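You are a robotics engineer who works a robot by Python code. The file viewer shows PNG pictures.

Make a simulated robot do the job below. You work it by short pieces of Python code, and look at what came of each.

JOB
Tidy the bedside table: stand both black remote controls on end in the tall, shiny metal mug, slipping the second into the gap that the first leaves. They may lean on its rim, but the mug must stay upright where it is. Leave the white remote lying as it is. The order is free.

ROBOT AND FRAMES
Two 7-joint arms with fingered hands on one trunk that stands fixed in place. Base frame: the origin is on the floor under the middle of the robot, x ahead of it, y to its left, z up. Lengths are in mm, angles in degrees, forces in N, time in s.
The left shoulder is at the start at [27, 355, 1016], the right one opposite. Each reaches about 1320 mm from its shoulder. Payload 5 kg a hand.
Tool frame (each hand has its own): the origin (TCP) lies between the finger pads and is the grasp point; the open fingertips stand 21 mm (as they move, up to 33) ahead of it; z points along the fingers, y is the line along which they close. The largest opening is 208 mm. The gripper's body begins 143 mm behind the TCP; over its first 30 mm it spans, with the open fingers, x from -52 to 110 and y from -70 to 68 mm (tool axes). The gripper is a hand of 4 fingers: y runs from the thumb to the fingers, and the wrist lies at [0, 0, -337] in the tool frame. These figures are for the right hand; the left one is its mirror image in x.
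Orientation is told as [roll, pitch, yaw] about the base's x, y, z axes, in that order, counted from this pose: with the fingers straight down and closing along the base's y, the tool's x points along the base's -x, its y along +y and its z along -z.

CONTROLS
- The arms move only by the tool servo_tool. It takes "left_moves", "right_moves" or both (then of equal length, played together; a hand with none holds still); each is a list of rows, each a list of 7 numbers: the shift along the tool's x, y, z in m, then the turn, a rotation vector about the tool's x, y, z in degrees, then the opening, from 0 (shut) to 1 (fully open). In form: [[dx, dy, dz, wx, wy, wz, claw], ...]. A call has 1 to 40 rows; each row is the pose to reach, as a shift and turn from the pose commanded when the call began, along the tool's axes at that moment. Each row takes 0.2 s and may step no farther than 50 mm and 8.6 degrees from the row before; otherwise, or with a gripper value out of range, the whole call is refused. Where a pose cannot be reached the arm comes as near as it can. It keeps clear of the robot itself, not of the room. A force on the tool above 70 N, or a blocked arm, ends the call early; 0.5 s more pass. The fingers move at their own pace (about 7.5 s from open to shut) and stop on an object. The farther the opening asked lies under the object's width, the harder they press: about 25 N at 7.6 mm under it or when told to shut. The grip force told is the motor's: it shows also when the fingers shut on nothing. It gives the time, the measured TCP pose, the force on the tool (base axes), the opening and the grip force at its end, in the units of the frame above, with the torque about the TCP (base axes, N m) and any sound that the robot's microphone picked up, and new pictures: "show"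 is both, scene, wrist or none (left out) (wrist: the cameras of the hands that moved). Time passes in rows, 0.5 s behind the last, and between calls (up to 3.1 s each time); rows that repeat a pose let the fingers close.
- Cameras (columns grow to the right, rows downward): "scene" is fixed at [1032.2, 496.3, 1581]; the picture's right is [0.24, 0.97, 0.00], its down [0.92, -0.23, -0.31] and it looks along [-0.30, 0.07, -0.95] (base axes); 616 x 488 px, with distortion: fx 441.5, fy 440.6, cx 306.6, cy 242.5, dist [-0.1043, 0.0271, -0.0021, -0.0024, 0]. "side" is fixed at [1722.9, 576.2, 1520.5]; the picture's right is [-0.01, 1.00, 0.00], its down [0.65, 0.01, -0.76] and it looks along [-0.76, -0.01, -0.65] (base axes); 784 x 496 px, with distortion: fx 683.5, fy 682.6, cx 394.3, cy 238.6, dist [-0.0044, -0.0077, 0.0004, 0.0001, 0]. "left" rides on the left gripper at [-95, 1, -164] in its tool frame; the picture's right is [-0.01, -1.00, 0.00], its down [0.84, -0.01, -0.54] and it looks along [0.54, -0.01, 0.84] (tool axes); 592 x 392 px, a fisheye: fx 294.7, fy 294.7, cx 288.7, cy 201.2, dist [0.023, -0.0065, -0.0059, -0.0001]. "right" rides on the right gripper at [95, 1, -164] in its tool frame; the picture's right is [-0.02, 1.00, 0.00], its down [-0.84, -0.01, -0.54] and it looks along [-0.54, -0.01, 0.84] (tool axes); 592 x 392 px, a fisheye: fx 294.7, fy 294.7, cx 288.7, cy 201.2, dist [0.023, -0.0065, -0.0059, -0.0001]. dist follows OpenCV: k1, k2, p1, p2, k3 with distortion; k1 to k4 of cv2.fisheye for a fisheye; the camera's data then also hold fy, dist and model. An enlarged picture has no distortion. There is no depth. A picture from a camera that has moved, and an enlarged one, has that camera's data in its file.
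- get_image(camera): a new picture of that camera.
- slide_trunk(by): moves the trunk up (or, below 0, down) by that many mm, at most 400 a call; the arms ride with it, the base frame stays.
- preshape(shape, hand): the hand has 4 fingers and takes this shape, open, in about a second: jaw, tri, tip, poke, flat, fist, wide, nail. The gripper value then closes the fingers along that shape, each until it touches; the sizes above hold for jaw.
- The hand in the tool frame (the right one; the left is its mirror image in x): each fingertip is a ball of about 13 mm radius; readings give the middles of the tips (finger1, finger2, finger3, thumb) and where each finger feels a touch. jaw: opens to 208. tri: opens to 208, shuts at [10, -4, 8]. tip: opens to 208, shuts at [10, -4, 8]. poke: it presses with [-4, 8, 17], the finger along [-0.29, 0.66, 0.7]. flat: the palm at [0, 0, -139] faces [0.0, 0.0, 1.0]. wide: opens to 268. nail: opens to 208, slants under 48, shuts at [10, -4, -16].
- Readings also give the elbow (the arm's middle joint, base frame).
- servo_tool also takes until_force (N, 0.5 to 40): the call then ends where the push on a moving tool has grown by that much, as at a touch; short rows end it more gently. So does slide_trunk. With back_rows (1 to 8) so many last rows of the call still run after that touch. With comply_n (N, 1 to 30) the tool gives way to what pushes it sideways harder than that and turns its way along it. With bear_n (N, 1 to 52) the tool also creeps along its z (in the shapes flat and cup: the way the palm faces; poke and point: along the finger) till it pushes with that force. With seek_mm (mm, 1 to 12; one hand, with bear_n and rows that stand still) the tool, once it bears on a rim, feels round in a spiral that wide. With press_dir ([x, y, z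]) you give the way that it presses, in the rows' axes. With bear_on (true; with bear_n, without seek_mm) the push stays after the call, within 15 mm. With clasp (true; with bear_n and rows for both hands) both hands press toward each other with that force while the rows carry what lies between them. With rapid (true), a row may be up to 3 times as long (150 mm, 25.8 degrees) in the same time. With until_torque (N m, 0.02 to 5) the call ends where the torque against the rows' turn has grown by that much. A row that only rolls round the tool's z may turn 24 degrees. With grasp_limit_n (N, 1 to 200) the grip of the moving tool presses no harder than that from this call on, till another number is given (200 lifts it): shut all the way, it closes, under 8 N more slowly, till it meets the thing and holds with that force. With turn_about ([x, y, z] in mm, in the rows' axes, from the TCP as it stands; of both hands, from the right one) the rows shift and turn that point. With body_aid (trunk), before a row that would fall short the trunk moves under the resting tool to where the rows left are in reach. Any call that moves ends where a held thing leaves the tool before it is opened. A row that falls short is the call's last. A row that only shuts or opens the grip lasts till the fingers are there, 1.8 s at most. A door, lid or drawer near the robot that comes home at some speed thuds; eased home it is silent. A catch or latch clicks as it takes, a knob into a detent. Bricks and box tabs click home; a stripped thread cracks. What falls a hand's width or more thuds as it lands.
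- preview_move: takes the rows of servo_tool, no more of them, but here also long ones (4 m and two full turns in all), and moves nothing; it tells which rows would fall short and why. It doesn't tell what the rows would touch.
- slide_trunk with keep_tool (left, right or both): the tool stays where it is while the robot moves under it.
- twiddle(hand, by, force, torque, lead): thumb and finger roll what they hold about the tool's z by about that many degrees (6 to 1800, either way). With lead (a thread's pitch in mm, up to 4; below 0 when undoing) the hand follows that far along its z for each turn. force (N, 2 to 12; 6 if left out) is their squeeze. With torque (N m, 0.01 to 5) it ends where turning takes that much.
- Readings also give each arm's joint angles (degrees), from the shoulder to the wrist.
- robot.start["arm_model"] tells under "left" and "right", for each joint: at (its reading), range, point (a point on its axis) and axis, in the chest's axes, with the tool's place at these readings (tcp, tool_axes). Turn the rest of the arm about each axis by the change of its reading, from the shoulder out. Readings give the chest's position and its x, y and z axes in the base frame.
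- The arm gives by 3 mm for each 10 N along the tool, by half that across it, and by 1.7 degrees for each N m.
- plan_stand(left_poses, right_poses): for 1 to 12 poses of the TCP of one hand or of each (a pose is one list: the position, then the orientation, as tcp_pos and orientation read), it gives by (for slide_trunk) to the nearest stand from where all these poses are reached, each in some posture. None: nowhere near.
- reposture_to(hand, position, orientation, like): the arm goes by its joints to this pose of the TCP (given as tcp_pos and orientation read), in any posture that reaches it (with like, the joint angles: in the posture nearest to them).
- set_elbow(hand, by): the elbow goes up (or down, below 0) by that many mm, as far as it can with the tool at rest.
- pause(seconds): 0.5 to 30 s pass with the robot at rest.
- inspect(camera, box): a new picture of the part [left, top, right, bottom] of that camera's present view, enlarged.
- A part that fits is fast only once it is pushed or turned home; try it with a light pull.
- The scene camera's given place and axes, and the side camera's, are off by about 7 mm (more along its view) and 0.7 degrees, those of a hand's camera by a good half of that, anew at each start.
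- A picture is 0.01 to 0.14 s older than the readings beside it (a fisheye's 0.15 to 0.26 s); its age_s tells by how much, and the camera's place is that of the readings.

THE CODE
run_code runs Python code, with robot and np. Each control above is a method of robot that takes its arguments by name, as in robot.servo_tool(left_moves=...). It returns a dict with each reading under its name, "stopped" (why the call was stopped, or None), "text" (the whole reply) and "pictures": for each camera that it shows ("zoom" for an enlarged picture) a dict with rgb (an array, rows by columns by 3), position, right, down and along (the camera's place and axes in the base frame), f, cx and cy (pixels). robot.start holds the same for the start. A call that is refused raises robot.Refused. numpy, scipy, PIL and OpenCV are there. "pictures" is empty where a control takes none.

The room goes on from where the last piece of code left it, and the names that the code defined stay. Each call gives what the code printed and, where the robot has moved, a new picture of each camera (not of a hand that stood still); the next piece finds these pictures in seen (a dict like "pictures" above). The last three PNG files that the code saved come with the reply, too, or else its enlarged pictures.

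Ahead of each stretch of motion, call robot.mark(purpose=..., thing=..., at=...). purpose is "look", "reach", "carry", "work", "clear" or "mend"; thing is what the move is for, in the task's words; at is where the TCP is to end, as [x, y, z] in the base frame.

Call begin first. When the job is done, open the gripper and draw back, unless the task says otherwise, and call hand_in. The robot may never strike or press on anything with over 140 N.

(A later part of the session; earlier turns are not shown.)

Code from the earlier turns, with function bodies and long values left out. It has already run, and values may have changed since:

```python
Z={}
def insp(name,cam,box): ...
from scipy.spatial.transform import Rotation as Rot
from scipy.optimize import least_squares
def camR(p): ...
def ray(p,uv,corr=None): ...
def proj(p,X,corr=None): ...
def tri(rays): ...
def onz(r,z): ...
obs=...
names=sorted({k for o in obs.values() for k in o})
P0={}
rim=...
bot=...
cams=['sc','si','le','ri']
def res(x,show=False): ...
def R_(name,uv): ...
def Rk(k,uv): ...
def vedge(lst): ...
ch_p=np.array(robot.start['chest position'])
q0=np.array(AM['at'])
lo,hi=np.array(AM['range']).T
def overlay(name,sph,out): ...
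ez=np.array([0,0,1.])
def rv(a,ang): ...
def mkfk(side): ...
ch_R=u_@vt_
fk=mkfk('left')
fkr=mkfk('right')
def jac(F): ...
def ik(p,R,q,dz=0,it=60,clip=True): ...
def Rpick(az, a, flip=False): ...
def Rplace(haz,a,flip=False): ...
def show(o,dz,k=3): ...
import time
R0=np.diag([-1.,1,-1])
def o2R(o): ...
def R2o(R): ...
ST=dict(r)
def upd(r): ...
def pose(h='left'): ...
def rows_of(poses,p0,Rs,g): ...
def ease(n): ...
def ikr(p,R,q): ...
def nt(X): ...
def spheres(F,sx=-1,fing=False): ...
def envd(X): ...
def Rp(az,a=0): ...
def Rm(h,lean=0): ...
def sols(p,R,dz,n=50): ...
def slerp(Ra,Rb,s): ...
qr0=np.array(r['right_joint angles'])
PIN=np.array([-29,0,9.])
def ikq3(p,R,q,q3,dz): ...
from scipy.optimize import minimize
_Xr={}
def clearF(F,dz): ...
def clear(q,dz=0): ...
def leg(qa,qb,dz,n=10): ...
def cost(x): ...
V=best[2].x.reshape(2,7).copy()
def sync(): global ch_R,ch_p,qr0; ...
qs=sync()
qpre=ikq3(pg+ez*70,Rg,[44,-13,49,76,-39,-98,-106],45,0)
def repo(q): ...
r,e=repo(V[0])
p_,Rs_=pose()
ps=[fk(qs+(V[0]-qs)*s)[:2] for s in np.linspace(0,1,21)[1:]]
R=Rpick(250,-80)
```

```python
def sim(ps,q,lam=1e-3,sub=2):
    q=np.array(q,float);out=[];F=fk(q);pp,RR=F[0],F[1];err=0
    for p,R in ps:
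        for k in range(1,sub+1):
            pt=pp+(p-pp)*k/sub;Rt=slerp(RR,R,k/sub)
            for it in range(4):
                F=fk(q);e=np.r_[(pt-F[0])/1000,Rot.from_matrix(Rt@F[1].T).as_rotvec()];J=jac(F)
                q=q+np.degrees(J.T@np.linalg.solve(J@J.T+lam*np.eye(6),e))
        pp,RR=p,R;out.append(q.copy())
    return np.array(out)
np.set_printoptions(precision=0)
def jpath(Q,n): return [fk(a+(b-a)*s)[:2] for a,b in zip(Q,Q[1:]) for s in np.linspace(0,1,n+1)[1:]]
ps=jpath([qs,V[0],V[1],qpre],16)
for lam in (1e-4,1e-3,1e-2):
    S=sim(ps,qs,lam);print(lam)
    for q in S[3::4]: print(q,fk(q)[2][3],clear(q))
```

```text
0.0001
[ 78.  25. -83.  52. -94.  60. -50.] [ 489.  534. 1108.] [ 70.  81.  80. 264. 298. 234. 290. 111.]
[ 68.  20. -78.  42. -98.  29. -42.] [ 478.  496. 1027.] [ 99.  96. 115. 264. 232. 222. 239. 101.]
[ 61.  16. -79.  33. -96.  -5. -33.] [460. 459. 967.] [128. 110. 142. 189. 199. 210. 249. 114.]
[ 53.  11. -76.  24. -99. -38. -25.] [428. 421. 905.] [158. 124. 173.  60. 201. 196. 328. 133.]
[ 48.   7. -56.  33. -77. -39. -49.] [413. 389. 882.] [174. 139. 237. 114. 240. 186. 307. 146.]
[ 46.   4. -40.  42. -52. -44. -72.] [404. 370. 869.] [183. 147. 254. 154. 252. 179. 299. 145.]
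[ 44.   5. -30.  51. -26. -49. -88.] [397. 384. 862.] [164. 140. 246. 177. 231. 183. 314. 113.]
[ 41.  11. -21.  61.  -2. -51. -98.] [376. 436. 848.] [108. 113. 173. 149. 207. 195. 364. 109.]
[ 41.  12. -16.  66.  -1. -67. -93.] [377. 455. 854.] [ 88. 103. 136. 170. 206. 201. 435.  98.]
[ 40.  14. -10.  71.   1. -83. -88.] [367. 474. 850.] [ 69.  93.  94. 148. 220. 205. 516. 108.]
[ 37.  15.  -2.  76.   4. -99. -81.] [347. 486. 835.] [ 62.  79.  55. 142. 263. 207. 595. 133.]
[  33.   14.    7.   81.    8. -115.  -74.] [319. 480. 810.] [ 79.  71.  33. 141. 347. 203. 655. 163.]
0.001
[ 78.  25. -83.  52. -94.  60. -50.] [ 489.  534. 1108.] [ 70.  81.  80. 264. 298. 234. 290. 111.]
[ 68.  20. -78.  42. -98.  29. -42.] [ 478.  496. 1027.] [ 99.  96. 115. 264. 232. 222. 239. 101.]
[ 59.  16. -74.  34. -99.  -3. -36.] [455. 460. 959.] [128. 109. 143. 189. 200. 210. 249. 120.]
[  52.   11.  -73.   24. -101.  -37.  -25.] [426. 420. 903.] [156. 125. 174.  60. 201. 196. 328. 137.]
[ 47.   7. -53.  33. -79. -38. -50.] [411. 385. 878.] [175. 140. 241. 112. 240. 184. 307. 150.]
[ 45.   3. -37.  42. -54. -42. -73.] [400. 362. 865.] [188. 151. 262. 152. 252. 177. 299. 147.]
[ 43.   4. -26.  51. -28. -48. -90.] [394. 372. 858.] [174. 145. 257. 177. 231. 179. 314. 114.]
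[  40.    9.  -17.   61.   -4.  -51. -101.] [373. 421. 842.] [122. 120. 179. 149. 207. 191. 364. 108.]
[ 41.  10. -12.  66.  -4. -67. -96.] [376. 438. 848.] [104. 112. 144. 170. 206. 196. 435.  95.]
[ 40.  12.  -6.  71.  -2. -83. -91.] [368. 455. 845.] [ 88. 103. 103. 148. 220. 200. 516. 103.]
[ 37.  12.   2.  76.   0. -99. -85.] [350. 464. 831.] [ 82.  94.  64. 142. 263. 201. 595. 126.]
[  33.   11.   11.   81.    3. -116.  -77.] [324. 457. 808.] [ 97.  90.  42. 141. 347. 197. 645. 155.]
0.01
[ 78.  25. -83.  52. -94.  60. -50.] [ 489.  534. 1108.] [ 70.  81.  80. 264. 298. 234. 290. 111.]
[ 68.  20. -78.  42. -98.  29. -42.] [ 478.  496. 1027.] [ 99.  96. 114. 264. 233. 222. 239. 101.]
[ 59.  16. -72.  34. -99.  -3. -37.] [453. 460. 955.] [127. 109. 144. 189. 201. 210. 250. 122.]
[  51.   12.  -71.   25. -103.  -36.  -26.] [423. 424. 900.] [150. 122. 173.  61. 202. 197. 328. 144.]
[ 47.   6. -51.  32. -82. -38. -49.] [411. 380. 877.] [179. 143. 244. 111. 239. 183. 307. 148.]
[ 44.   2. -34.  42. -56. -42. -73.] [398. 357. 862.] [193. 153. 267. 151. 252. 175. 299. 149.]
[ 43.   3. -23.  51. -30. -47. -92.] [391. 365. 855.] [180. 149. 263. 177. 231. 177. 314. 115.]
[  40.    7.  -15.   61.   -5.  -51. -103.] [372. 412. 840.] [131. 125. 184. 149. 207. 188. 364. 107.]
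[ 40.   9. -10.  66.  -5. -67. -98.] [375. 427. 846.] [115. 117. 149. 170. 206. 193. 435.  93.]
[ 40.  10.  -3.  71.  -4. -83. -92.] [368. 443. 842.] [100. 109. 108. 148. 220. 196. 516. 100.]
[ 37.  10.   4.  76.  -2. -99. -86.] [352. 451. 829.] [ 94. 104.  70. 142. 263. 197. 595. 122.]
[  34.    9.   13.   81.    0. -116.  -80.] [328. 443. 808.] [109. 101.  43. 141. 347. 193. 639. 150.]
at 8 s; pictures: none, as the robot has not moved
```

```python
from math import comb
A_=robot.start['arm_model']['left'];PP=np.array(A_['point']);AX=np.array(A_['axis']);AX/=np.linalg.norm(AX,axis=1)[:,None]
u_,_,vt_=np.linalg.svd(np.array(A_['tool_axes']).T);TA=u_@vt_;TT=np.array(A_['tcp'])
KK=[np.array([[0,-a[2],a[1]],[a[2],0,-a[0]],[-a[1],a[0],0]]) for a in AX]
def fkb(q):
    B=len(q);R=np.tile(ch_R,(B,1,1));t=np.tile(ch_p,(B,1));pts=np.zeros((B,7,3));axs=np.zeros((B,7,3));an=np.radians(q-q0)
    for i in range(7):
        pts[:,i]=R@PP[i]+t;axs[:,i]=R@AX[i]
        Ri=np.eye(3)+np.sin(an[:,i])[:,None,None]*KK[i]+(1-np.cos(an[:,i]))[:,None,None]*(KK[i]@KK[i])
        R=R@Ri;t=pts[:,i]-R@PP[i]
    return R@TT+t,R@TA,pts,axs
def simb(P,RR,q,lam=1e-3,it=3):
    B,N=P.shape[:2];q=np.tile(q,(B,1)).astype(float);out=np.zeros((B,N,7))
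    for k in range(N):
        for _ in range(it):
            t,R,pts,axs=fkb(q);E=RR[:,k]@R.transpose(0,2,1)
            e=np.c_[(P[:,k]-t)/1000,0.5*np.c_[E[:,2,1]-E[:,1,2],E[:,0,2]-E[:,2,0],E[:,1,0]-E[:,0,1]]]
            Jt=np.concatenate([np.cross(axs,t[:,None]-pts)/1000,axs],2)
            q=q+np.degrees((Jt@np.linalg.solve(Jt.transpose(0,2,1)@Jt+lam*np.eye(6),e[...,None]))[...,0])
        out[:,k]=q
    return out
MUG=np.array([943.7,843.1]);RIM=658.7
def clearb(q,extra=()):
    t,R,p,a=fkb(q);fa=p[:,5]-p[:,4];fa/=np.linalg.norm(fa,axis=1)[:,None]
    S=[(p[:,1]+(p[:,3]-p[:,1])*k,85) for k in (0.3,0.5,0.75)]+[(p[:,3]+a[:,3]*35,68),(p[:,3]-a[:,3]*35,68),((p[:,3]+p[:,4])/2,65),(p[:,4],58),(p[:,4]+fa*80,75),(p[:,4]+fa*135,90),(p[:,4]+fa*220,60),(p[:,5]+a[:,5]*18,56),(p[:,5]-a[:,5]*18,56),(p[:,6],52)]
    S+=[(t+R@np.array(v,float),r) for v,r in [([0,20,-185],68),([0,-20,-185],68),([-95,0,-170],25)]+[([x,y,z],20) for x in(-29,29) for y,z in((90,-65),(-90,-65),(46,5),(-46,5))]+list(extra)]
    X=np.stack([s[0] for s in S],1);r=np.array([s[1] for s in S]);B,M=X.shape[:2]
    d=(envd(X.reshape(-1,3)).reshape(-1,B,M)-r).min(2).T
    if 0 not in _Xr:_Xr[0]=spheres(fkr(qr0,0),1,True)
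    Xr,rr=_Xr[0];Xf=X.reshape(-1,3)
    D=np.sqrt(np.maximum((Xf**2).sum(1)[:,None]-2*Xf@Xr.T+(Xr**2).sum(1),0))-rr
    dr=(D.min(1).reshape(B,M)-r).min(1)
    dm=(np.hypot(np.maximum(np.linalg.norm(X[...,:2]-MUG,axis=2)-46,0),np.maximum(X[...,2]-RIM,0))-r).min(1)
    return np.c_[d,dr,dm]
def bez(ctrl,s):
    n=ctrl.shape[1]-1;W=np.stack([comb(n,k)*s**k*(1-s)**(n-k) for k in range(n+1)],1);return np.einsum('sk,bkj->bsj',W,ctrl)
def pathb(X,qa,qb,s):
    B=len(X);ctrl=np.concatenate([np.tile(qa,(B,1,1)),X.reshape(B,-1,7),np.tile(qb,(B,1,1))],1)
    t,R,_,_=fkb(bez(ctrl,s).reshape(-1,7));return t.reshape(B,-1,3),R.reshape(B,-1,3,3)
def steps(P,R):
    dl=np.linalg.norm(np.diff(P,axis=1),axis=2);da=np.degrees(np.linalg.norm(np.diff(R,axis=1),axis=(2,3))/np.sqrt(2));return dl,da
def plan(qa,qb,x0,need,extra=(),zmin=None,wq=0.3,N=40,maxiter=80):
    s=np.linspace(0,1,N+1)
    def cb(X):
        P,R=pathb(X,qa,qb,s);Q=simb(P[:,1:],R[:,1:],qa,it=2);B=len(X)
        dl,da=steps(P,R);c=clearb(Q[:,::2].reshape(-1,7),extra).reshape(B,-1,9)
        J=dl.sum(1)+1.5*da.sum(1)+0.1*(np.maximum(0,need-c)**2).sum((1,2))+wq*((Q[:,-1]-qb)**2).sum(1)
        J+=0.1*(np.maximum(0,lo+np.array([8,6,8,22,10,6,10])-Q)**2+np.maximum(0,Q-hi+8)**2).sum((1,2))*5+0.1*(np.diff(Q,axis=1)**2).sum((1,2))
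        if zmin:J+=0.1*(np.maximum(0,zmin-P[...,2])**2).sum(1)
        return J
    def fg(x):
        X=np.vstack([x,x+0.01*np.eye(len(x))]);J=cb(X);return J[0],(J[1:]-J[0])/0.01
    return minimize(fg,np.array(x0,float).ravel(),jac=True,method='L-BFGS-B',options=dict(maxiter=maxiter))
def resample(P,R,vl=38,va=7.5,nmax=None):
    dl,da=steps(P[None],R[None]);u=np.r_[0,np.cumsum(np.maximum(dl[0]/vl,da[0]/va))]
    n=int(np.ceil(u[-1]+2));w=np.ones(n);w[0]=w[-1]=0.33;w[1]=w[-2]=0.67;uu=np.cumsum(w)/w.sum()*u[-1];out=[]
    for v in uu:
        k=min(np.searchsorted(u,v,side='right')-1,len(u)-2);f=(v-u[k])/(u[k+1]-u[k]+1e-12);out.append((P[k]+(P[k+1]-P[k])*f,slerp(R[k],R[k+1],f)))
    return out
def check(ps,q,extra=(),every=4,lams=(1e-4,1e-3,1e-2)):
    P=np.array([p for p,_ in ps])[None];R=np.array([r for _,r in ps])[None]
    for lam in lams:
        Q=sim(ps,q,lam);c=clearb(Q,extra)
        if lam==1e-3:
            for k in range(len(ps)-1,-1,-every).__reversed__(): print(k,P[0,k],Q[k],c[k])
        print('lam',lam,'end',Q[-1],'min',c.min(0),'maxstep',np.abs(np.diff(Q,axis=0)).max())
need=np.array([50,60,50,70,80,80,80,65,60]);t0=time.time();res=[]
for x0 in ([V[0],(V[0]+V[1])/2,V[1]],[[45,15,-40,60,-120,20,-50],[25,0,0,80,-70,-20,-70],[30,-10,30,80,-50,-70,-100]]):
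    s=plan(qs,qpre,x0,need,zmin=640);res.append(s);P,R=pathb(s.x[None],qs,qpre,np.linspace(0,1,201));dl,da=steps(P,R)
    print(s.fun,dl.sum(),da.sum(),time.time()-t0);ps=resample(P[0],R[0]);check(ps,qs)
```

```text
1464.6963391598508 807.312150021537 260.5579462008678 4.939176559448242
lam 0.0001 end [  70.  -24.   86.   81.  -73.  -83. -122.] min [ 43.  64.  43.  66.  96. 122. 326. -57. 162.] maxstep 15.0243928354745
2 [959. 357. 803.] [ 85.  28. -89.  57. -95.  79. -57.] [ 46.  66.  56. 242. 309. 243. 367. 125. 383.]
6 [1077.  377.  711.] [  76.   27.  -86.   49. -102.   51.  -56.] [ 53.  68.  53. 186. 178. 239. 338. 139. 325.]
10 [1157.  393.  657.] [  63.   26.  -80.   41. -103.   14.  -58.] [ 48.  67.  48. 128.  99. 234. 331. 175. 293.]
14 [1156.  401.  652.] [  45.   18.  -42.   40. -111.   -6.  -66.] [ 61.  86.  99.  89. 104. 212. 332. 215. 294.]
18 [1132.  430.  653.] [ 36.   4. -10.  43. -99. -16. -89.] [156. 136. 205.  77. 124. 179. 371. 213. 291.]
22 [1101.  462.  653.] [  37.   -8.   10.   49.  -80.  -28. -108.] [250. 177. 272.  94. 135. 152. 415. 171. 311.]
26 [1058.  496.  662.] [  42.  -15.   24.   55.  -65.  -45. -117.] [301. 191. 283.  85. 139. 140. 389. 104. 255.]
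30 [985. 542. 670.] [  48.  -17.   37.   64.  -54.  -65. -120.] [304. 194. 219.  67. 160. 140. 431.  44. 188.]
34 [863. 574. 656.] [  52.  -17.   49.   73.  -50.  -85. -117.] [222. 192. 121.  67. 240. 143. 430.  25. 162.]
38 [752. 560. 641.] [  52.  -18.   57.   81.  -51. -100. -113.] [166. 193.  43.  66. 344. 142. 428.  37. 217.]
lam 0.001 end [  52.  -18.   57.   81.  -51. -100. -113.] min [ 43.  64.  43.  66.  96. 139. 326.  24. 162.] maxstep 14.27708173412578
lam 0.01 end [  37.   -1.   26.   81.  -18. -114.  -92.] min [ 43.  64.  43.  66.  94. 172. 325.  78. 162.] maxstep 9.54369099364952
1446.8277193206113 805.7803403505666 258.3875661698131 10.210359573364258
lam 0.0001 end [  44.  -11.   41.   81.  -36. -108. -104.] min [ 44.  65.  43.  63. 154. 145. 288.  50. 171.] maxstep 7.751245291127354
1 [933. 351. 831.] [ 87.  28. -88.  57. -91.  85. -60.] [ 47.  67.  56. 267. 342. 243. 375. 123. 403.]
5 [1053.  336.  746.] [ 76.  26. -79.  43. -87.  60. -68.] [ 64.  76.  55. 220. 225. 236. 326. 156. 361.]
9 [1123.  326.  692.] [ 64.  24. -64.  36. -75.  37. -79.] [ 63.  76.  49. 176. 169. 230. 299. 168. 314.]
13 [1148.  331.  675.] [ 49.  20. -44.  40. -62.  15. -92.] [ 48.  79.  72. 134. 154. 218. 290. 198. 297.]
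17 [1119.  349.  674.] [  33.    8.  -17.   54.  -64.   -8. -103.] [133. 119. 195.  95. 180. 185. 323. 204. 327.]
21 [1052.  403.  681.] [  27.   -0.  -10.   66.  -58.  -37. -107.] [210. 158. 273. 115. 211. 161. 404. 178. 356.]
25 [972. 490. 685.] [  29.   -7.    1.   74.  -53.  -60. -111.] [257. 181. 242.  76. 220. 147. 416. 121. 250.]
29 [883. 561. 676.] [  34.  -10.   14.   79.  -48.  -81. -111.] [271. 184. 161.  66. 237. 145. 450.  62. 190.]
33 [800. 583. 655.] [  40.  -11.   29.   81.  -41.  -98. -108.] [189. 180.  92.  63. 289. 150. 494.  55. 180.]
37 [752. 560. 641.] [  44.  -11.   41.   81.  -36. -108. -104.] [166. 177.  43.  66. 344. 154. 489.  83. 217.]
lam 0.001 end [  44.  -11.   41.   81.  -36. -108. -104.] min [ 44.  65.  43.  63. 154. 145. 288.  50. 171.] maxstep 7.741558305979172
lam 0.01 end [  43.  -10.   40.   81.  -34. -109. -103.] min [ 44.  65.  43.  63. 155. 147. 288.  52. 171.] maxstep 7.518800831849777
at 8 s; pictures: none, as the robot has not moved
```

```python
np.set_printoptions(precision=1)
CMD=list(pose())
def go(ps,g,**kw):
    global CMD
    rows=rows_of(ps,CMD[0],CMD[1],g)
    pv=robot.preview_move(left_moves=rows)['text']
    if not pv.startswith('every row'): print('PREVIEW',pv);raise RuntimeError('falls short')
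    r=robot.servo_tool(left_moves=rows,**kw);upd(r);q=sync()
    CMD=list(pose()) if r['stopped'] else [np.array(ps[-1][0]),ps[-1][1]]
    pm,Rm_=pose();print(' err',pm-ps[-1][0],np.degrees(Rot.from_matrix(Rm_@ps[-1][1].T).as_rotvec()),'clear',clearb(q[None])[0].round())
    return r
P,R=pathb(res[1].x[None],qs,qpre,np.linspace(0,1,201));ps=resample(P[0],R[0]);Qs=sim(ps,qs)
print(robot.preview_move(left_moves=rows_of(ps,CMD[0],CMD[1],0.32))['text'])
r=go(ps[:20],0.32);dq=sync()-Qs[19];print(dq)
if r['stopped'] is None and np.abs(dq).max()<8:
    r=go(ps[20:],0.32);print(sync()-Qs[-1])
```

```text
left hand would fall short: row 32 (row 32: joint 7 at its end (1 is at the shoulder); short by 16.0 mm and 235.0 degrees; another posture of the arm reaches the last pose; with body_aid the robot looks for a place from which the rows are in reach)
left fingertips at the last pose, as now bent (base frame): [[747.0, 506.0, 632.0], [799.0, 531.0, 632.0], [759.0, 614.0, 632.0], [707.0, 589.0, 632.0]]
stopped: None clock 13.3
  left_tcp_pos [1089.1, 369.6, 676.6]
  left_orientation [-81.6, 1.9, 101.8]
  left_ft_force [0.1, -1.2, 0.2]
  left_ft_torque [0.0, -0.04, -0.03]
  left_finger_gap 66.0
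  left_gripper_force 0.1
  left_shape tip
  left_fingertips [[-28.6, 46.3, 9.4], [29.6, 46.4, 8.8], [29.1, -45.9, 9.5], [-29.0, -45.5, 9.3]]
  left_joint angles [28.8, 2.8, -12.1, 60.4, -63.0, -21.6, -104.9]
  left_elbow [297.8, 370.2, 774.9]
  left joints allow a turn about the tool's z of [140.0, -150.0]
  trunk travel left (down, up) [-585.0, 36.0]
  chest position [0.1, -0.0, 1205.7]
  stops so far 1
 err [ 1.4 -0.6 -0.7] [ 0.2 -0.2 -0.1] clear [181. 144. 247.  93. 198. 170. 360. 197. 346.]
[-0.3 -1.1  2.  -0.3 -1.5  1.3 -0.5]
stopped: None clock 17.4
  left_tcp_pos [752.5, 560.4, 640.6]
  left_orientation [0.0, 0.2, -154.5]
  left_ft_force [0.1, 0.1, 0.4]
  left_ft_torque [-0.01, -0.02, 0.01]
  left_finger_gap 66.0
  left_gripper_force 0.0
  left_shape tip
  left_fingertips [[-28.6, 46.3, 9.4], [29.6, 46.4, 8.8], [29.1, -45.9, 9.5], [-29.0, -45.5, 9.3]]
  left_joint angles [44.1, -11.6, 42.5, 81.3, -37.1, -107.5, -105.2]
  left_elbow [391.5, 276.9, 864.6]
  left joints allow a turn about the tool's z of [80.0, -150.0]
  trunk travel left (down, up) [-585.0, 36.0]
  chest position [0.0, -0.0, 1205.9]
  stops so far 1
 err [ 0.3  0.1 -0.4] [ 0.1 -0.2 -0.3] clear [166. 180.  43.  65. 344. 152. 482.  80. 218.]
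[ 0.6 -0.9  1.5  0.3 -1.5  0.9 -1.2]
at 17 s; pictures: scene, left, side
```

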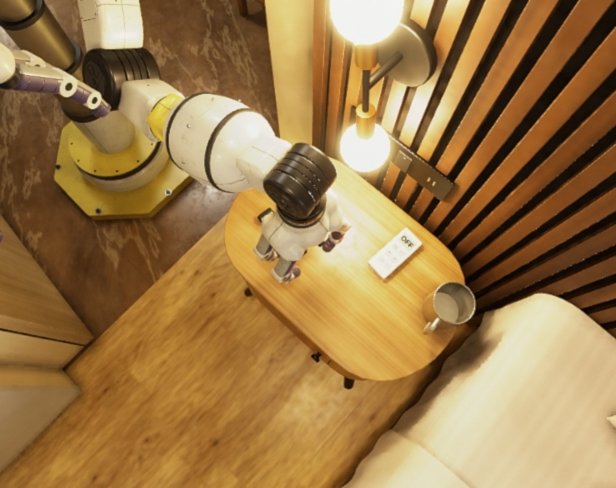

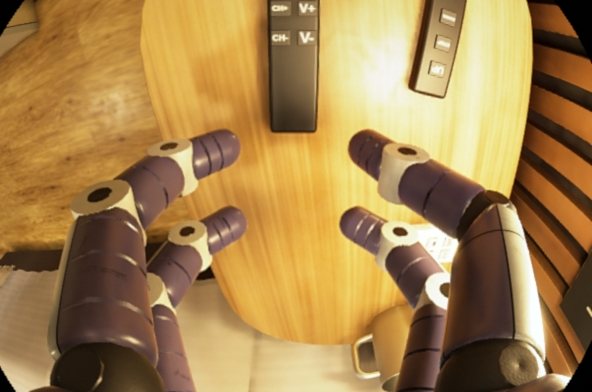

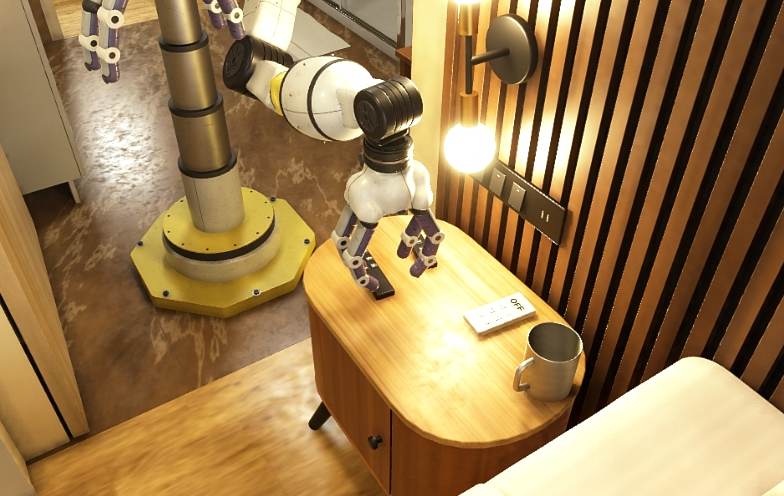

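```python
POSE={'le_rem':(np.array([902.9,354.4,855.5]),o2R([0,0,0])),'le_mug':(np.array([902.9,354.4,855.5]),o2R([0,0,0]))}
insp('le_a','left',[190,0,400,250]);POSE['le_a']=pose()
insp('le_b','left',[380,0,500,120]);POSE['le_b']=pose()
insp('si_a','side',[325,205,455,305]);POSE['si_a']=pose()
```

```text
le_a {'position': array([666.2, 517. , 804.8]), 'right': array([-0.4,  0.9, -0. ]), 'down': array([0.8, 0.4, 0.5]), 'along': array([ 0.5,  0.2, -0.8]), 'f': 576.1, 'cx': 279.0, 'cy': 490.9, 'age_s': 0.178, 'rgb': (592, 592, 3)}
le_b {'position': array([666.2, 517. , 804.8]), 'right': array([-0.4,  0.9, -0. ]), 'down': array([0.8, 0.4, 0.5]), 'along': array([ 0.5,  0.2, -0.8]), 'f': 788.3, 'cx': -258.3, 'cy': 815.3, 'age_s': 0.178, 'rgb': (592, 592, 3)}
si_a {'position': array([1722.9,  576.2, 1520.5]), 'right': array([-0.,  1.,  0.]), 'down': array([ 0.6,  0. , -0.8]), 'along': array([-0.8, -0. , -0.6]), 'f': 3421.5, 'cx': 413.5, 'cy': 168.3, 'age_s': 0.027, 'rgb': (501, 784, 3)}
at 17 s; pictures: le_a.png, le_b.png, si_a.png
```

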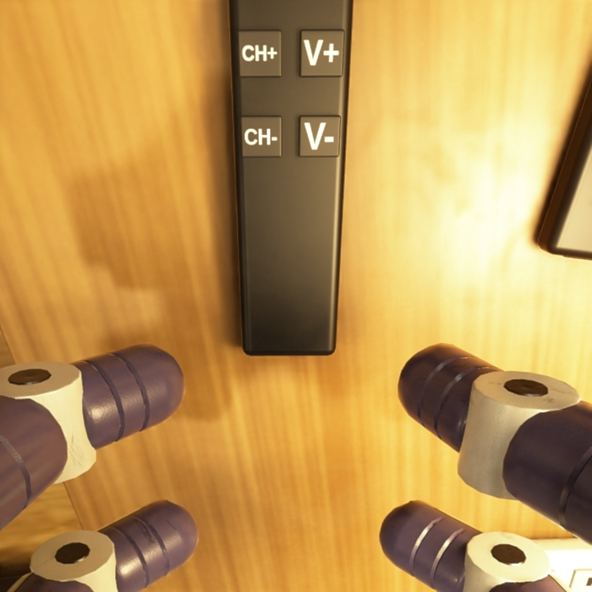

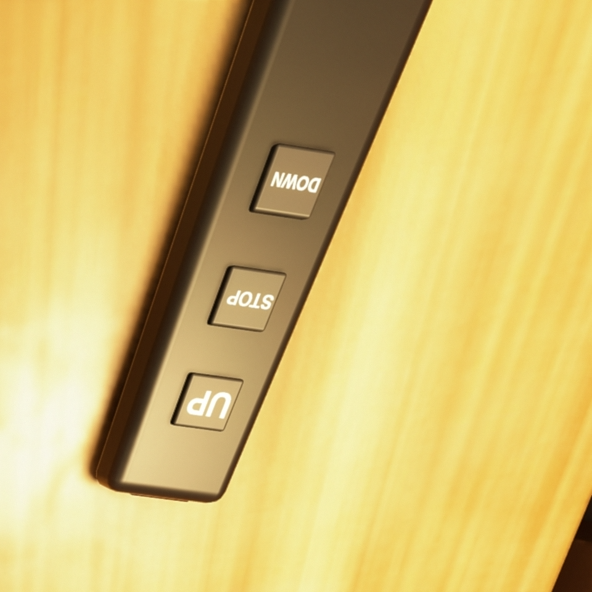

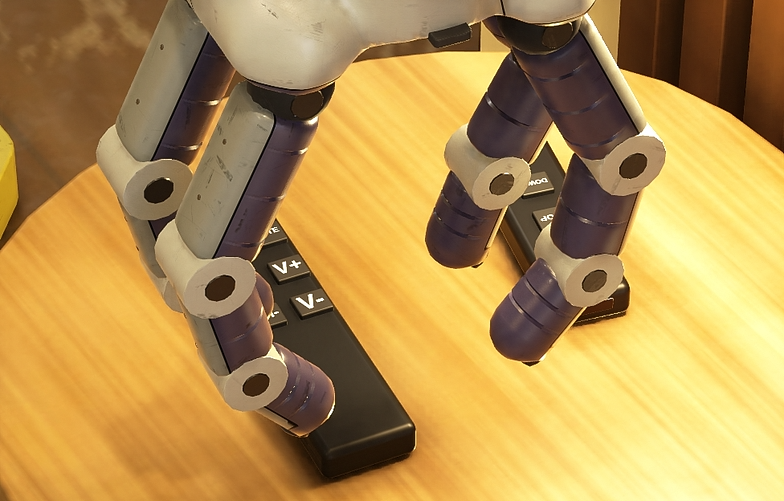

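```python
obs['le_a']=dict(CHp=(260,53),Vp=(322,53),CHm=(261,137),Vm=(320,137))
obs['le_b']=dict(DOWN=(295,182),STOP=(250,300),UP=(209,403))
Z['ri_2']=Z['r2'];obs['ri_2']=dict(ON=(234,91),MUTE=(254,97),CHp=(222,114),Vp=(242,119),CHm=(211,135),Vm=(230,140),DOWN=(353,149),STOP=(337,168),UP=(321,187),FAN=(241,328),SWING=(232,340),plus=(251,346),minus=(260,333),MODE=(270,351))
rim['ri_2']=[(169,497),(180,481),(205,473),(232,477),(247,490),(238,508),(210,518),(182,514)]
ft=np.array(ST['left_fingertips']);p_,Rs_=pose();W=ft@Rs_.T+p_
known=[('le_a',(144,386),W[0]),('le_a',(162,536),W[1]),('le_a',(416,536),W[2]),('le_a',(440,385),W[3]),('si_a',(301,402),W[1]),('si_a',(523,329),W[2]),('si_a',(459,235),W[3])]
def wc(name,CC):
    R=camR(Z[name]);c=CC[name[:2]];return np.r_[R@c[:3],R@c[3:]]
def res(x):
    CC={c:x[6*i:6*i+6] for i,c in enumerate(cams)};r=[]
    for c in cams:
        s=(6,0.5) if c in('sc','si') else (3,0.3)
        r+=list(CC[c][:3]/s[0])+list(CC[c][3:]/s[1])
    mx,my,mz,mr,tz,br=x[24:30];P={n:x[30+3*i:33+3*i] for i,n in enumerate(names)}
    for c,o in obs.items():
        for n,uv in o.items():
            oo,d=ray(Z[c],uv,wc(c,CC)); r+=list(np.cross(P[n]-oo,d)/(1.2 if c[:2]=='ri' else 0.5))
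    for c,uv,X in known:
        oo,d=ray(Z[c],uv,wc(c,CC)); r+=list(np.cross(X-oo,d)/0.7)
    for c,l in rim.items():
        for uv in l:
            X=onz(ray(Z[c],uv,wc(c,CC)),mz); r.append((np.hypot(X[0]-mx,X[1]-my)-mr)/(0.7 if c[0]=='s' else 2))
    for c,l in bot.items():
        for uv in l:
            X=onz(ray(Z[c],uv,wc(c,CC)),tz); r.append((np.hypot(X[0]-mx,X[1]-my)-mr-0.8)/(1 if c[0]=='s' else 2.5))
    return np.array(r+[br-45])
x0=np.r_[np.zeros(24),[944,843,659,45,550,45],np.concatenate([P0[n] for n in names])]
sb=least_squares(res,x0);CC={c:sb.x[6*i:6*i+6] for i,c in enumerate(cams)}
np.set_printoptions(precision=2);print(CC,sb.cost,'mug',sb.x[24:30])
PT={n:sb.x[30+3*i:33+3*i] for i,n in enumerate(names)};print(PT)
def R_(name,uv): return ray(Z[name],uv,wc(name,CC))
zt=np.mean([PT[n][2] for n in('CHp','Vp','CHm','Vm')])-2
for c,l in {'le_a':[(243,354),(335,354),(230,5),(353,5)],'sc_rem':[(135,230),(186,192),(338,370),(285,408)],'si_rem':[(160,211),(247,186),(391,402),(298,430)]}.items():
    Xs=[onz(R_(c,uv),zt) for uv in l];print(c,[x[:2] for x in Xs],[(Rs_.T@(x-p_))[:2] for x in Xs])
for c,l in {'sc_rem':[(301,92),(346,66),(444,203),(399,231)],'si_rem':[(442,117),(515,102),(605,262),(529,277)],'le_b':[(220,503),(108,489),(432,0),(275,0)]}.items():
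    print(c,[onz(R_(c,uv),zt)[:2] for uv in l])
```

```text
{'sc': array([ 3.7 ,  1.77,  8.75, -0.19, -0.19, -0.27]), 'si': array([ 1.85, -1.88,  4.02,  0.11,  0.36, -0.26]), 'le': array([-1.09, -3.32,  2.43,  0.29, -0.78,  0.44]), 'ri': array([-0.42, -3.69,  7.28, -0.35, -0.42, -0.48])} 38.70492637089527 mug [949.37 843.65 650.22  44.94 544.89  45.  ]
{'CHm': array([672.78, 509.77, 557.26]), 'CHp': array([651.18, 499.26, 557.18]), 'DOWN': array([584.18, 622.99, 556.58]), 'FAN': array([797.94, 739.7 , 557.37]), 'MODE': array([794.43, 792.05, 558.03]), 'MUTE': array([620.04, 507.47, 556.52]), 'ON': array([629.28, 488.89, 556.75]), 'STOP': array([606.98, 630.61, 556.81]), 'SWING': array([816.47, 749.52, 556.96]), 'UP': array([629.57, 638.54, 556.2 ]), 'Vm': array([663.52, 528.44, 556.58]), 'Vp': array([641.86, 517.78, 556.8 ]), 'minus': array([786.81, 761.53, 557.82]), 'plus': array([805.87, 770.82, 557.9 ])}
le_a [array([750.25, 536.31]), array([732.64, 572.73]), array([643.6 , 484.77]), array([626.11, 521.3 ])] [array([-12.7 ,  20.78]), array([-12.92, -19.68]), array([-131.15,   21.38]), array([-131.21,  -19.12])]
sc_rem [array([619.14, 473.65]), array([602.06, 509.24]), array([735.35, 572.96]), array([750.71, 536.92])] [array([-158.01,   20.89]), array([-158.11,  -18.59]), array([-10.37, -18.72]), array([-12.02,  20.42])]
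si_rem [array([620.95, 473.28]), array([603.82, 509.68]), array([735.07, 573.38]), array([751.7 , 536.59])] [array([-156.54,   22.  ]), array([-156.33,  -18.23]), array([-10.44, -19.22]), array([-11.27,  21.15])]
sc_rem [array([553.09, 593.63]), array([542.32, 625.33]), array([646.81, 661.6 ]), array([658.09, 630.21])]
si_rem [array([555.38, 593.65]), array([544.23, 626.05]), array([649.37, 662.29]), array([659.41, 630.16])]
le_b [array([647.98, 660.84]), array([659.16, 628.73]), array([547.28, 626.35]), array([562.24, 595.04])]
at 17 s; pictures: none, as the robot has not moved
```

```python
np.set_printoptions(precision=1)
Rg=Rpick(205.7,0)@Rot.from_euler('y',0.8,degrees=True).as_matrix()
print('tip heights',(ft@Rg.T)[:,2])
pg=p_+Rs_@np.array([1.5,0.7,0]);c0,R_c=CMD
ps=[(c0+(np.r_[pg[:2],576]-c0)*s,slerp(R_c,Rg,s)) for s in ease(7)]
robot.mark(purpose='reach',thing='large black remote control',at=[round(pg[0]),round(pg[1]),564])
r=go(ps,0.275)
if r['stopped'] is None:
    r=go([(np.r_[pg[:2],z],Rg) for z in np.arange(574.5,555,-1.5)],0.275,until_force=2.5)
```

```text
tip heights [-9.8 -8.4 -9.1 -9.7]
stopped: None clock 19.0
  left_tcp_pos [754.8, 560.7, 575.4]
  left_orientation [0.1, 0.5, -154.4]
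  left_ft_force [-0.5, -0.8, 0.3]
  left_ft_torque [-0.02, -0.01, 0.01]
  left_finger_gap 56.0
  left_gripper_force 0.2
  left_shape tip
  left_fingertips [[-28.8, 41.3, 8.5], [28.6, 40.4, 8.9], [28.8, -40.9, 9.8], [-29.9, -40.7, 9.2]]
  left_joint angles [41.9, -11.3, 44.2, 76.9, -35.2, -101.2, -103.7]
  left_elbow [379.7, 281.2, 850.8]
  left joints allow a turn about the tool's z of [120.0, -230.0]
  trunk travel left (down, up) [-585.0, 36.0]
  chest position [0.0, -0.1, 1205.7]
  stops so far 1
 err [ 0.6  0.3 -0.6] [-0.2  0.2 -0.1] clear [167. 179.  55.   0. 340. 151. 492. 111. 211.]
stopped: stopped in row 10 (left hand): the force on the tool changed by as much as was asked; the commanded pose now lies on the row's line, as far along as the tool got clock 21.6
  left_tcp_pos [753.7, 561.6, 564.7]
  left_orientation [0.1, 0.6, -154.4]
  left_ft_force [0.1, 0.2, 0.2]
  left_ft_torque [-0.08, 0.01, -0.03]
  left_finger_gap 56.0
  left_gripper_force 0.0
  left_shape tip
  left_fingertips [[-28.7, 40.3, 7.8], [28.6, 40.4, 8.9], [28.8, -40.9, 9.8], [-29.9, -40.7, 9.2]]
  left_touch [[-36.6, 40.2, 24.5], None, None, None]
  left_joint angles [41.3, -11.1, 44.3, 76.0, -34.7, -100.0, -103.3]
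  left_elbow [375.0, 284.9, 847.6]
  left joints allow a turn about the tool's z of [120.0, -240.0]
  trunk travel left (down, up) [-584.0, 37.0]
  chest position [-0.1, -0.0, 1205.7]
  stops so far 1
  stopped in row 10 (left hand) the force on the tool changed by as much as was asked; the commanded pose now lies on the row's line, as far along as the tool got
 err [-0.5  1.2  8.2] [-0.2  0.1 -0.1] clear [166. 179.  54. -13. 340. 151. 495. 118. 212.]
at 22 s; pictures: scene, left, side
```

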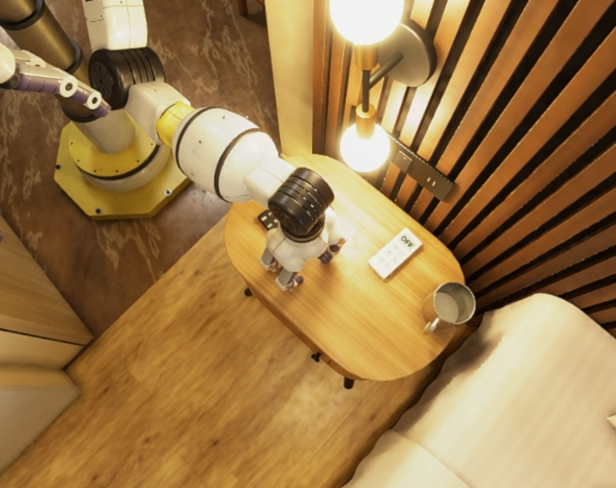

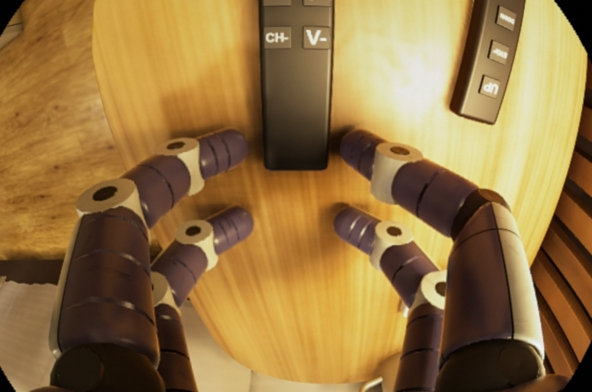

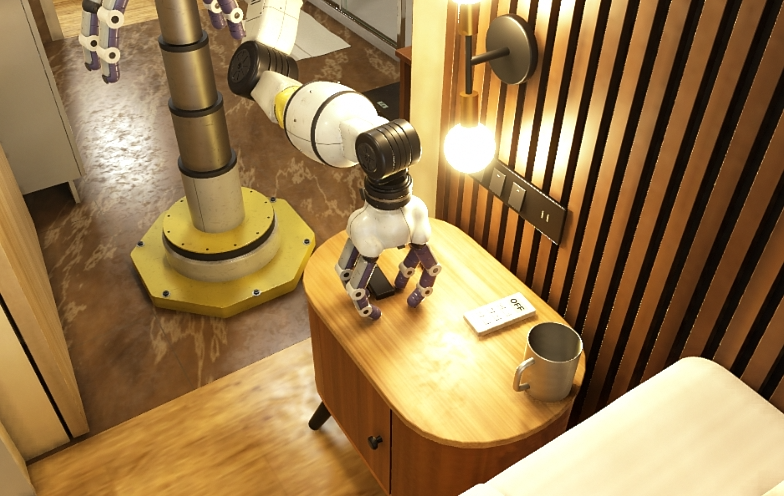

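```python
insp('le_c','left',[200,0,400,250]);POSE['le_c']=pose()
pc=np.array([754.0,561.0,564.2])
r=go([(pc,Rg)]*2,0.15,show='wrist')
insp('le_d','left',[200,0,400,250]);POSE['le_d']=pose()
insp('si_d','side',[345,255,425,325]);
```

```text
le_c {'position': array([667.5, 518. , 726.3]), 'right': array([-0.4,  0.9, -0. ]), 'down': array([0.7, 0.4, 0.5]), 'along': array([ 0.5,  0.2, -0.8]), 'f': 576.1, 'cx': 266.0, 'cy': 490.9, 'age_s': 0.183, 'rgb': (592, 592, 3)}
stopped: None clock 22.6
  left_tcp_pos [755.4, 562.0, 562.0]
  left_orientation [-0.2, 1.0, -154.5]
  left_ft_force [0.0, 0.8, 0.2]
  left_ft_torque [-0.04, 0.01, -0.05]
  left_finger_gap 35.2
  left_gripper_force 18.2
  left_shape tip
  left_fingertips [[-28.5, 31.2, 7.2], [28.9, 10.4, 1.4], [28.5, -9.8, 1.4], [-28.8, -30.1, 7.1]]
  left_touch [[-29.2, 22.2, 8.4], None, None, [-30.3, -19.5, 7.1]]
  left_joint angles [41.1, -11.3, 44.0, 76.3, -34.9, -99.7, -103.1]
  left_elbow [371.4, 280.9, 846.3]
  left joints allow a turn about the tool's z of [120.0, -240.0]
  trunk travel left (down, up) [-584.0, 37.0]
  chest position [0.0, -0.0, 1205.7]
  stops so far 1
 err [ 1.4  1.  -2.2] [ 0.3 -0.1 -0.2] clear [167. 180.  56. -13. 340. 151. 494. 116. 212.]
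le_d {'position': array([666.9, 516. , 724.6]), 'right': array([-0.4,  0.9,  0. ]), 'down': array([0.7, 0.4, 0.6]), 'along': array([ 0.5,  0.2, -0.8]), 'f': 576.1, 'cx': 266.0, 'cy': 490.9, 'age_s': 0.192, 'rgb': (592, 592, 3)}
si_d {'position': array([1722.9,  576.2, 1520.5]), 'right': array([-0.,  1.,  0.]), 'down': array([ 0.6,  0. , -0.8]), 'along': array([-0.8, -0. , -0.6]), 'f': 4889.1, 'cx': 458.4, 'cy': -117.5, 'age_s': 0.041, 'rgb': (501, 784, 3)}
at 23 s; pictures: scene, left, side, le_c.png, le_d.png, si_d.png
```

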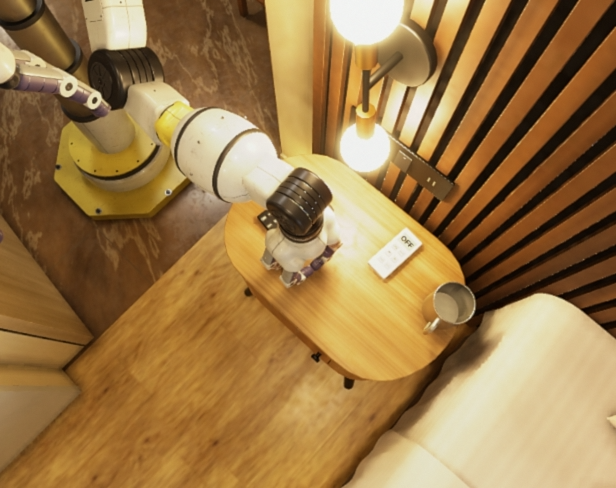

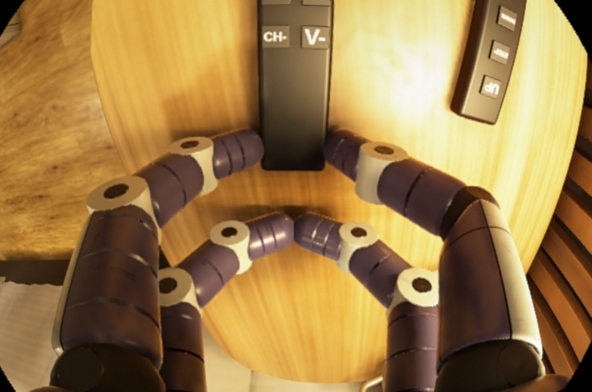

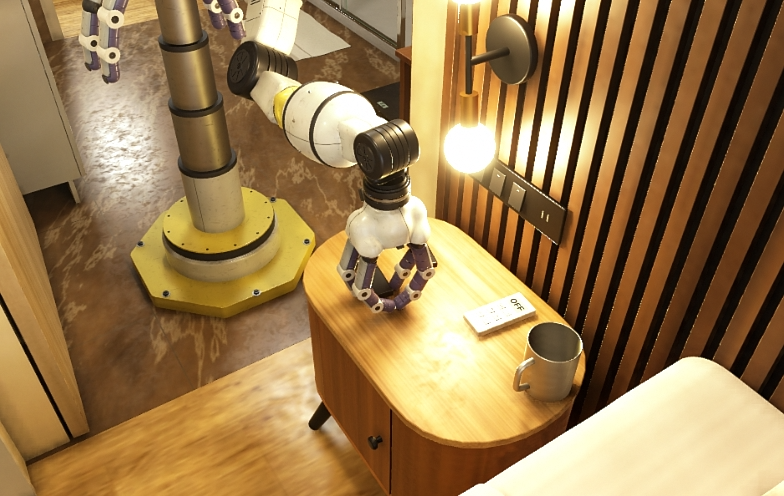

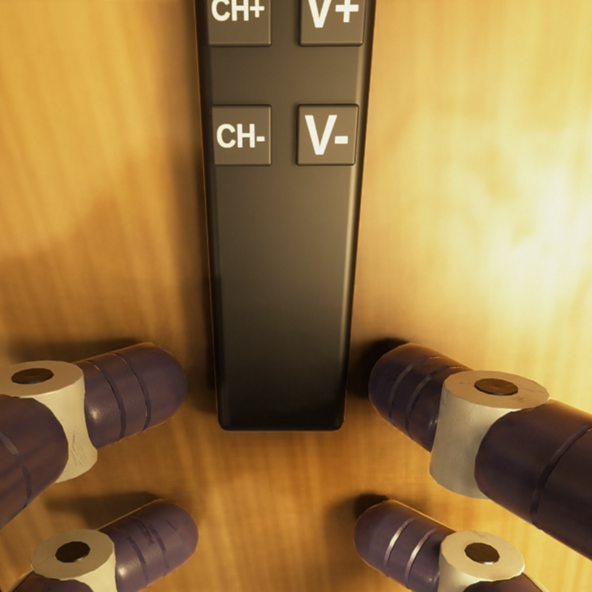

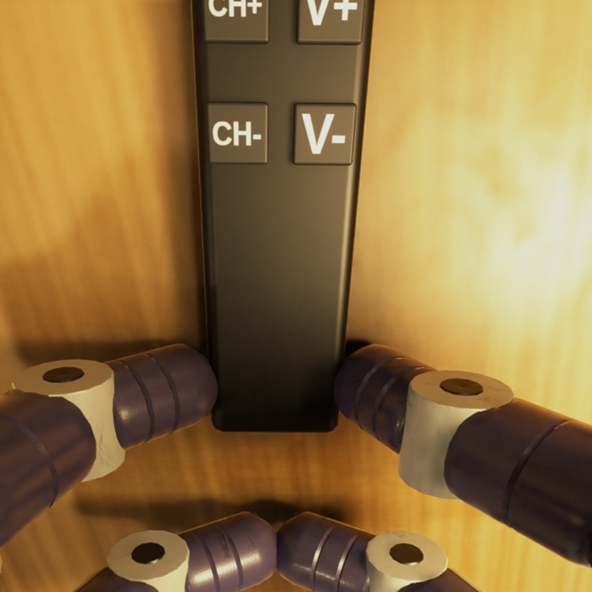

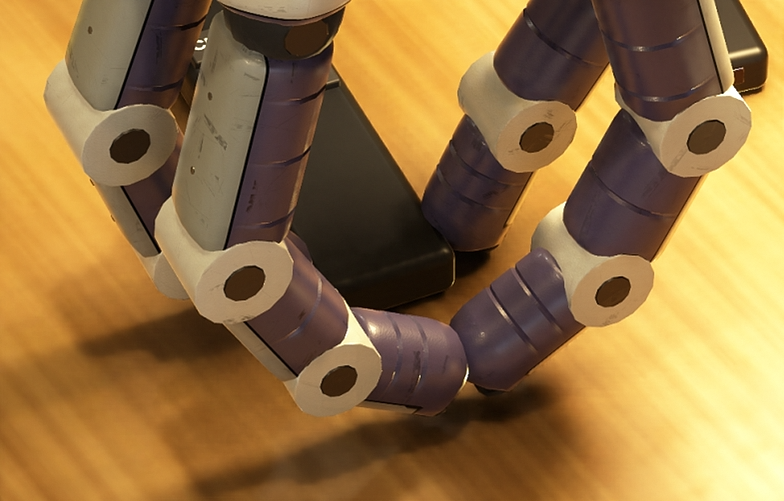

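```python
GR=pose()
robot.mark(purpose='carry',thing='large black remote control',at=[958,868,708])
r=go([(pc+ez*40*s,Rg) for s in ease(7)],0.14)
insp('le_e','left',[200,0,400,250]);POSE['le_e']=pose()
insp('si_e','side',[335,215,435,315]);
insp('ri_e','right',[340,135,440,235]);
```

```text
stopped: None clock 25.3
  left_tcp_pos [754.9, 558.8, 602.8]
  left_orientation [-0.2, 1.2, -154.5]
  left_ft_force [-0.1, -0.3, -2.0]
  left_ft_torque [0.03, -0.09, -0.01]
  left_finger_gap 32.2
  left_gripper_force 11.9
  left_shape tip
  left_fingertips [[-29.0, 32.4, 8.3], [28.7, 14.4, 3.8], [28.6, -14.2, 3.2], [-27.9, -29.6, 7.8]]
  left_touch [[-29.4, 22.2, 7.2], None, None, [-28.3, -20.4, 8.6]]
  left_joint angles [42.1, -11.6, 42.6, 79.5, -35.6, -103.5, -103.9]
  left_elbow [378.4, 276.1, 852.8]
  left joints allow a turn about the tool's z of [120.0, -120.0]
  trunk travel left (down, up) [-584.0, 37.0]
  chest position [0.0, -0.0, 1205.7]
  stops so far 1
 err [ 0.9 -2.2 -1.4] [ 0.4 -0.3 -0.2] clear [168. 180.  54.  27. 341. 151. 488.  95. 213.]
le_e {'position': array([667.1, 514.4, 764.2]), 'right': array([-0.4,  0.9,  0. ]), 'down': array([0.7, 0.4, 0.6]), 'along': array([ 0.5,  0.3, -0.8]), 'f': 576.1, 'cx': 266.0, 'cy': 490.9, 'age_s': 0.174, 'rgb': (592, 592, 3)}
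si_e {'position': array([1722.9,  576.2, 1520.5]), 'right': array([-0.,  1.,  0.]), 'down': array([ 0.6,  0. , -0.8]), 'along': array([-0.8, -0. , -0.6]), 'f': 3421.5, 'cx': 438.4, 'cy': 118.1, 'age_s': 0.023, 'rgb': (501, 784, 3)}
ri_e {'position': array([ 587.3,  127.8, 1207.7]), 'right': array([-0.7,  0.7,  0. ]), 'down': array([0.6, 0.6, 0.5]), 'along': array([ 0.4,  0.4, -0.8]), 'f': 1500.7, 'cx': -264.4, 'cy': 389.0, 'age_s': 0.249, 'rgb': (592, 592, 3)}
at 25 s; pictures: scene, left, side, le_e.png, si_e.png, ri_e.png
```

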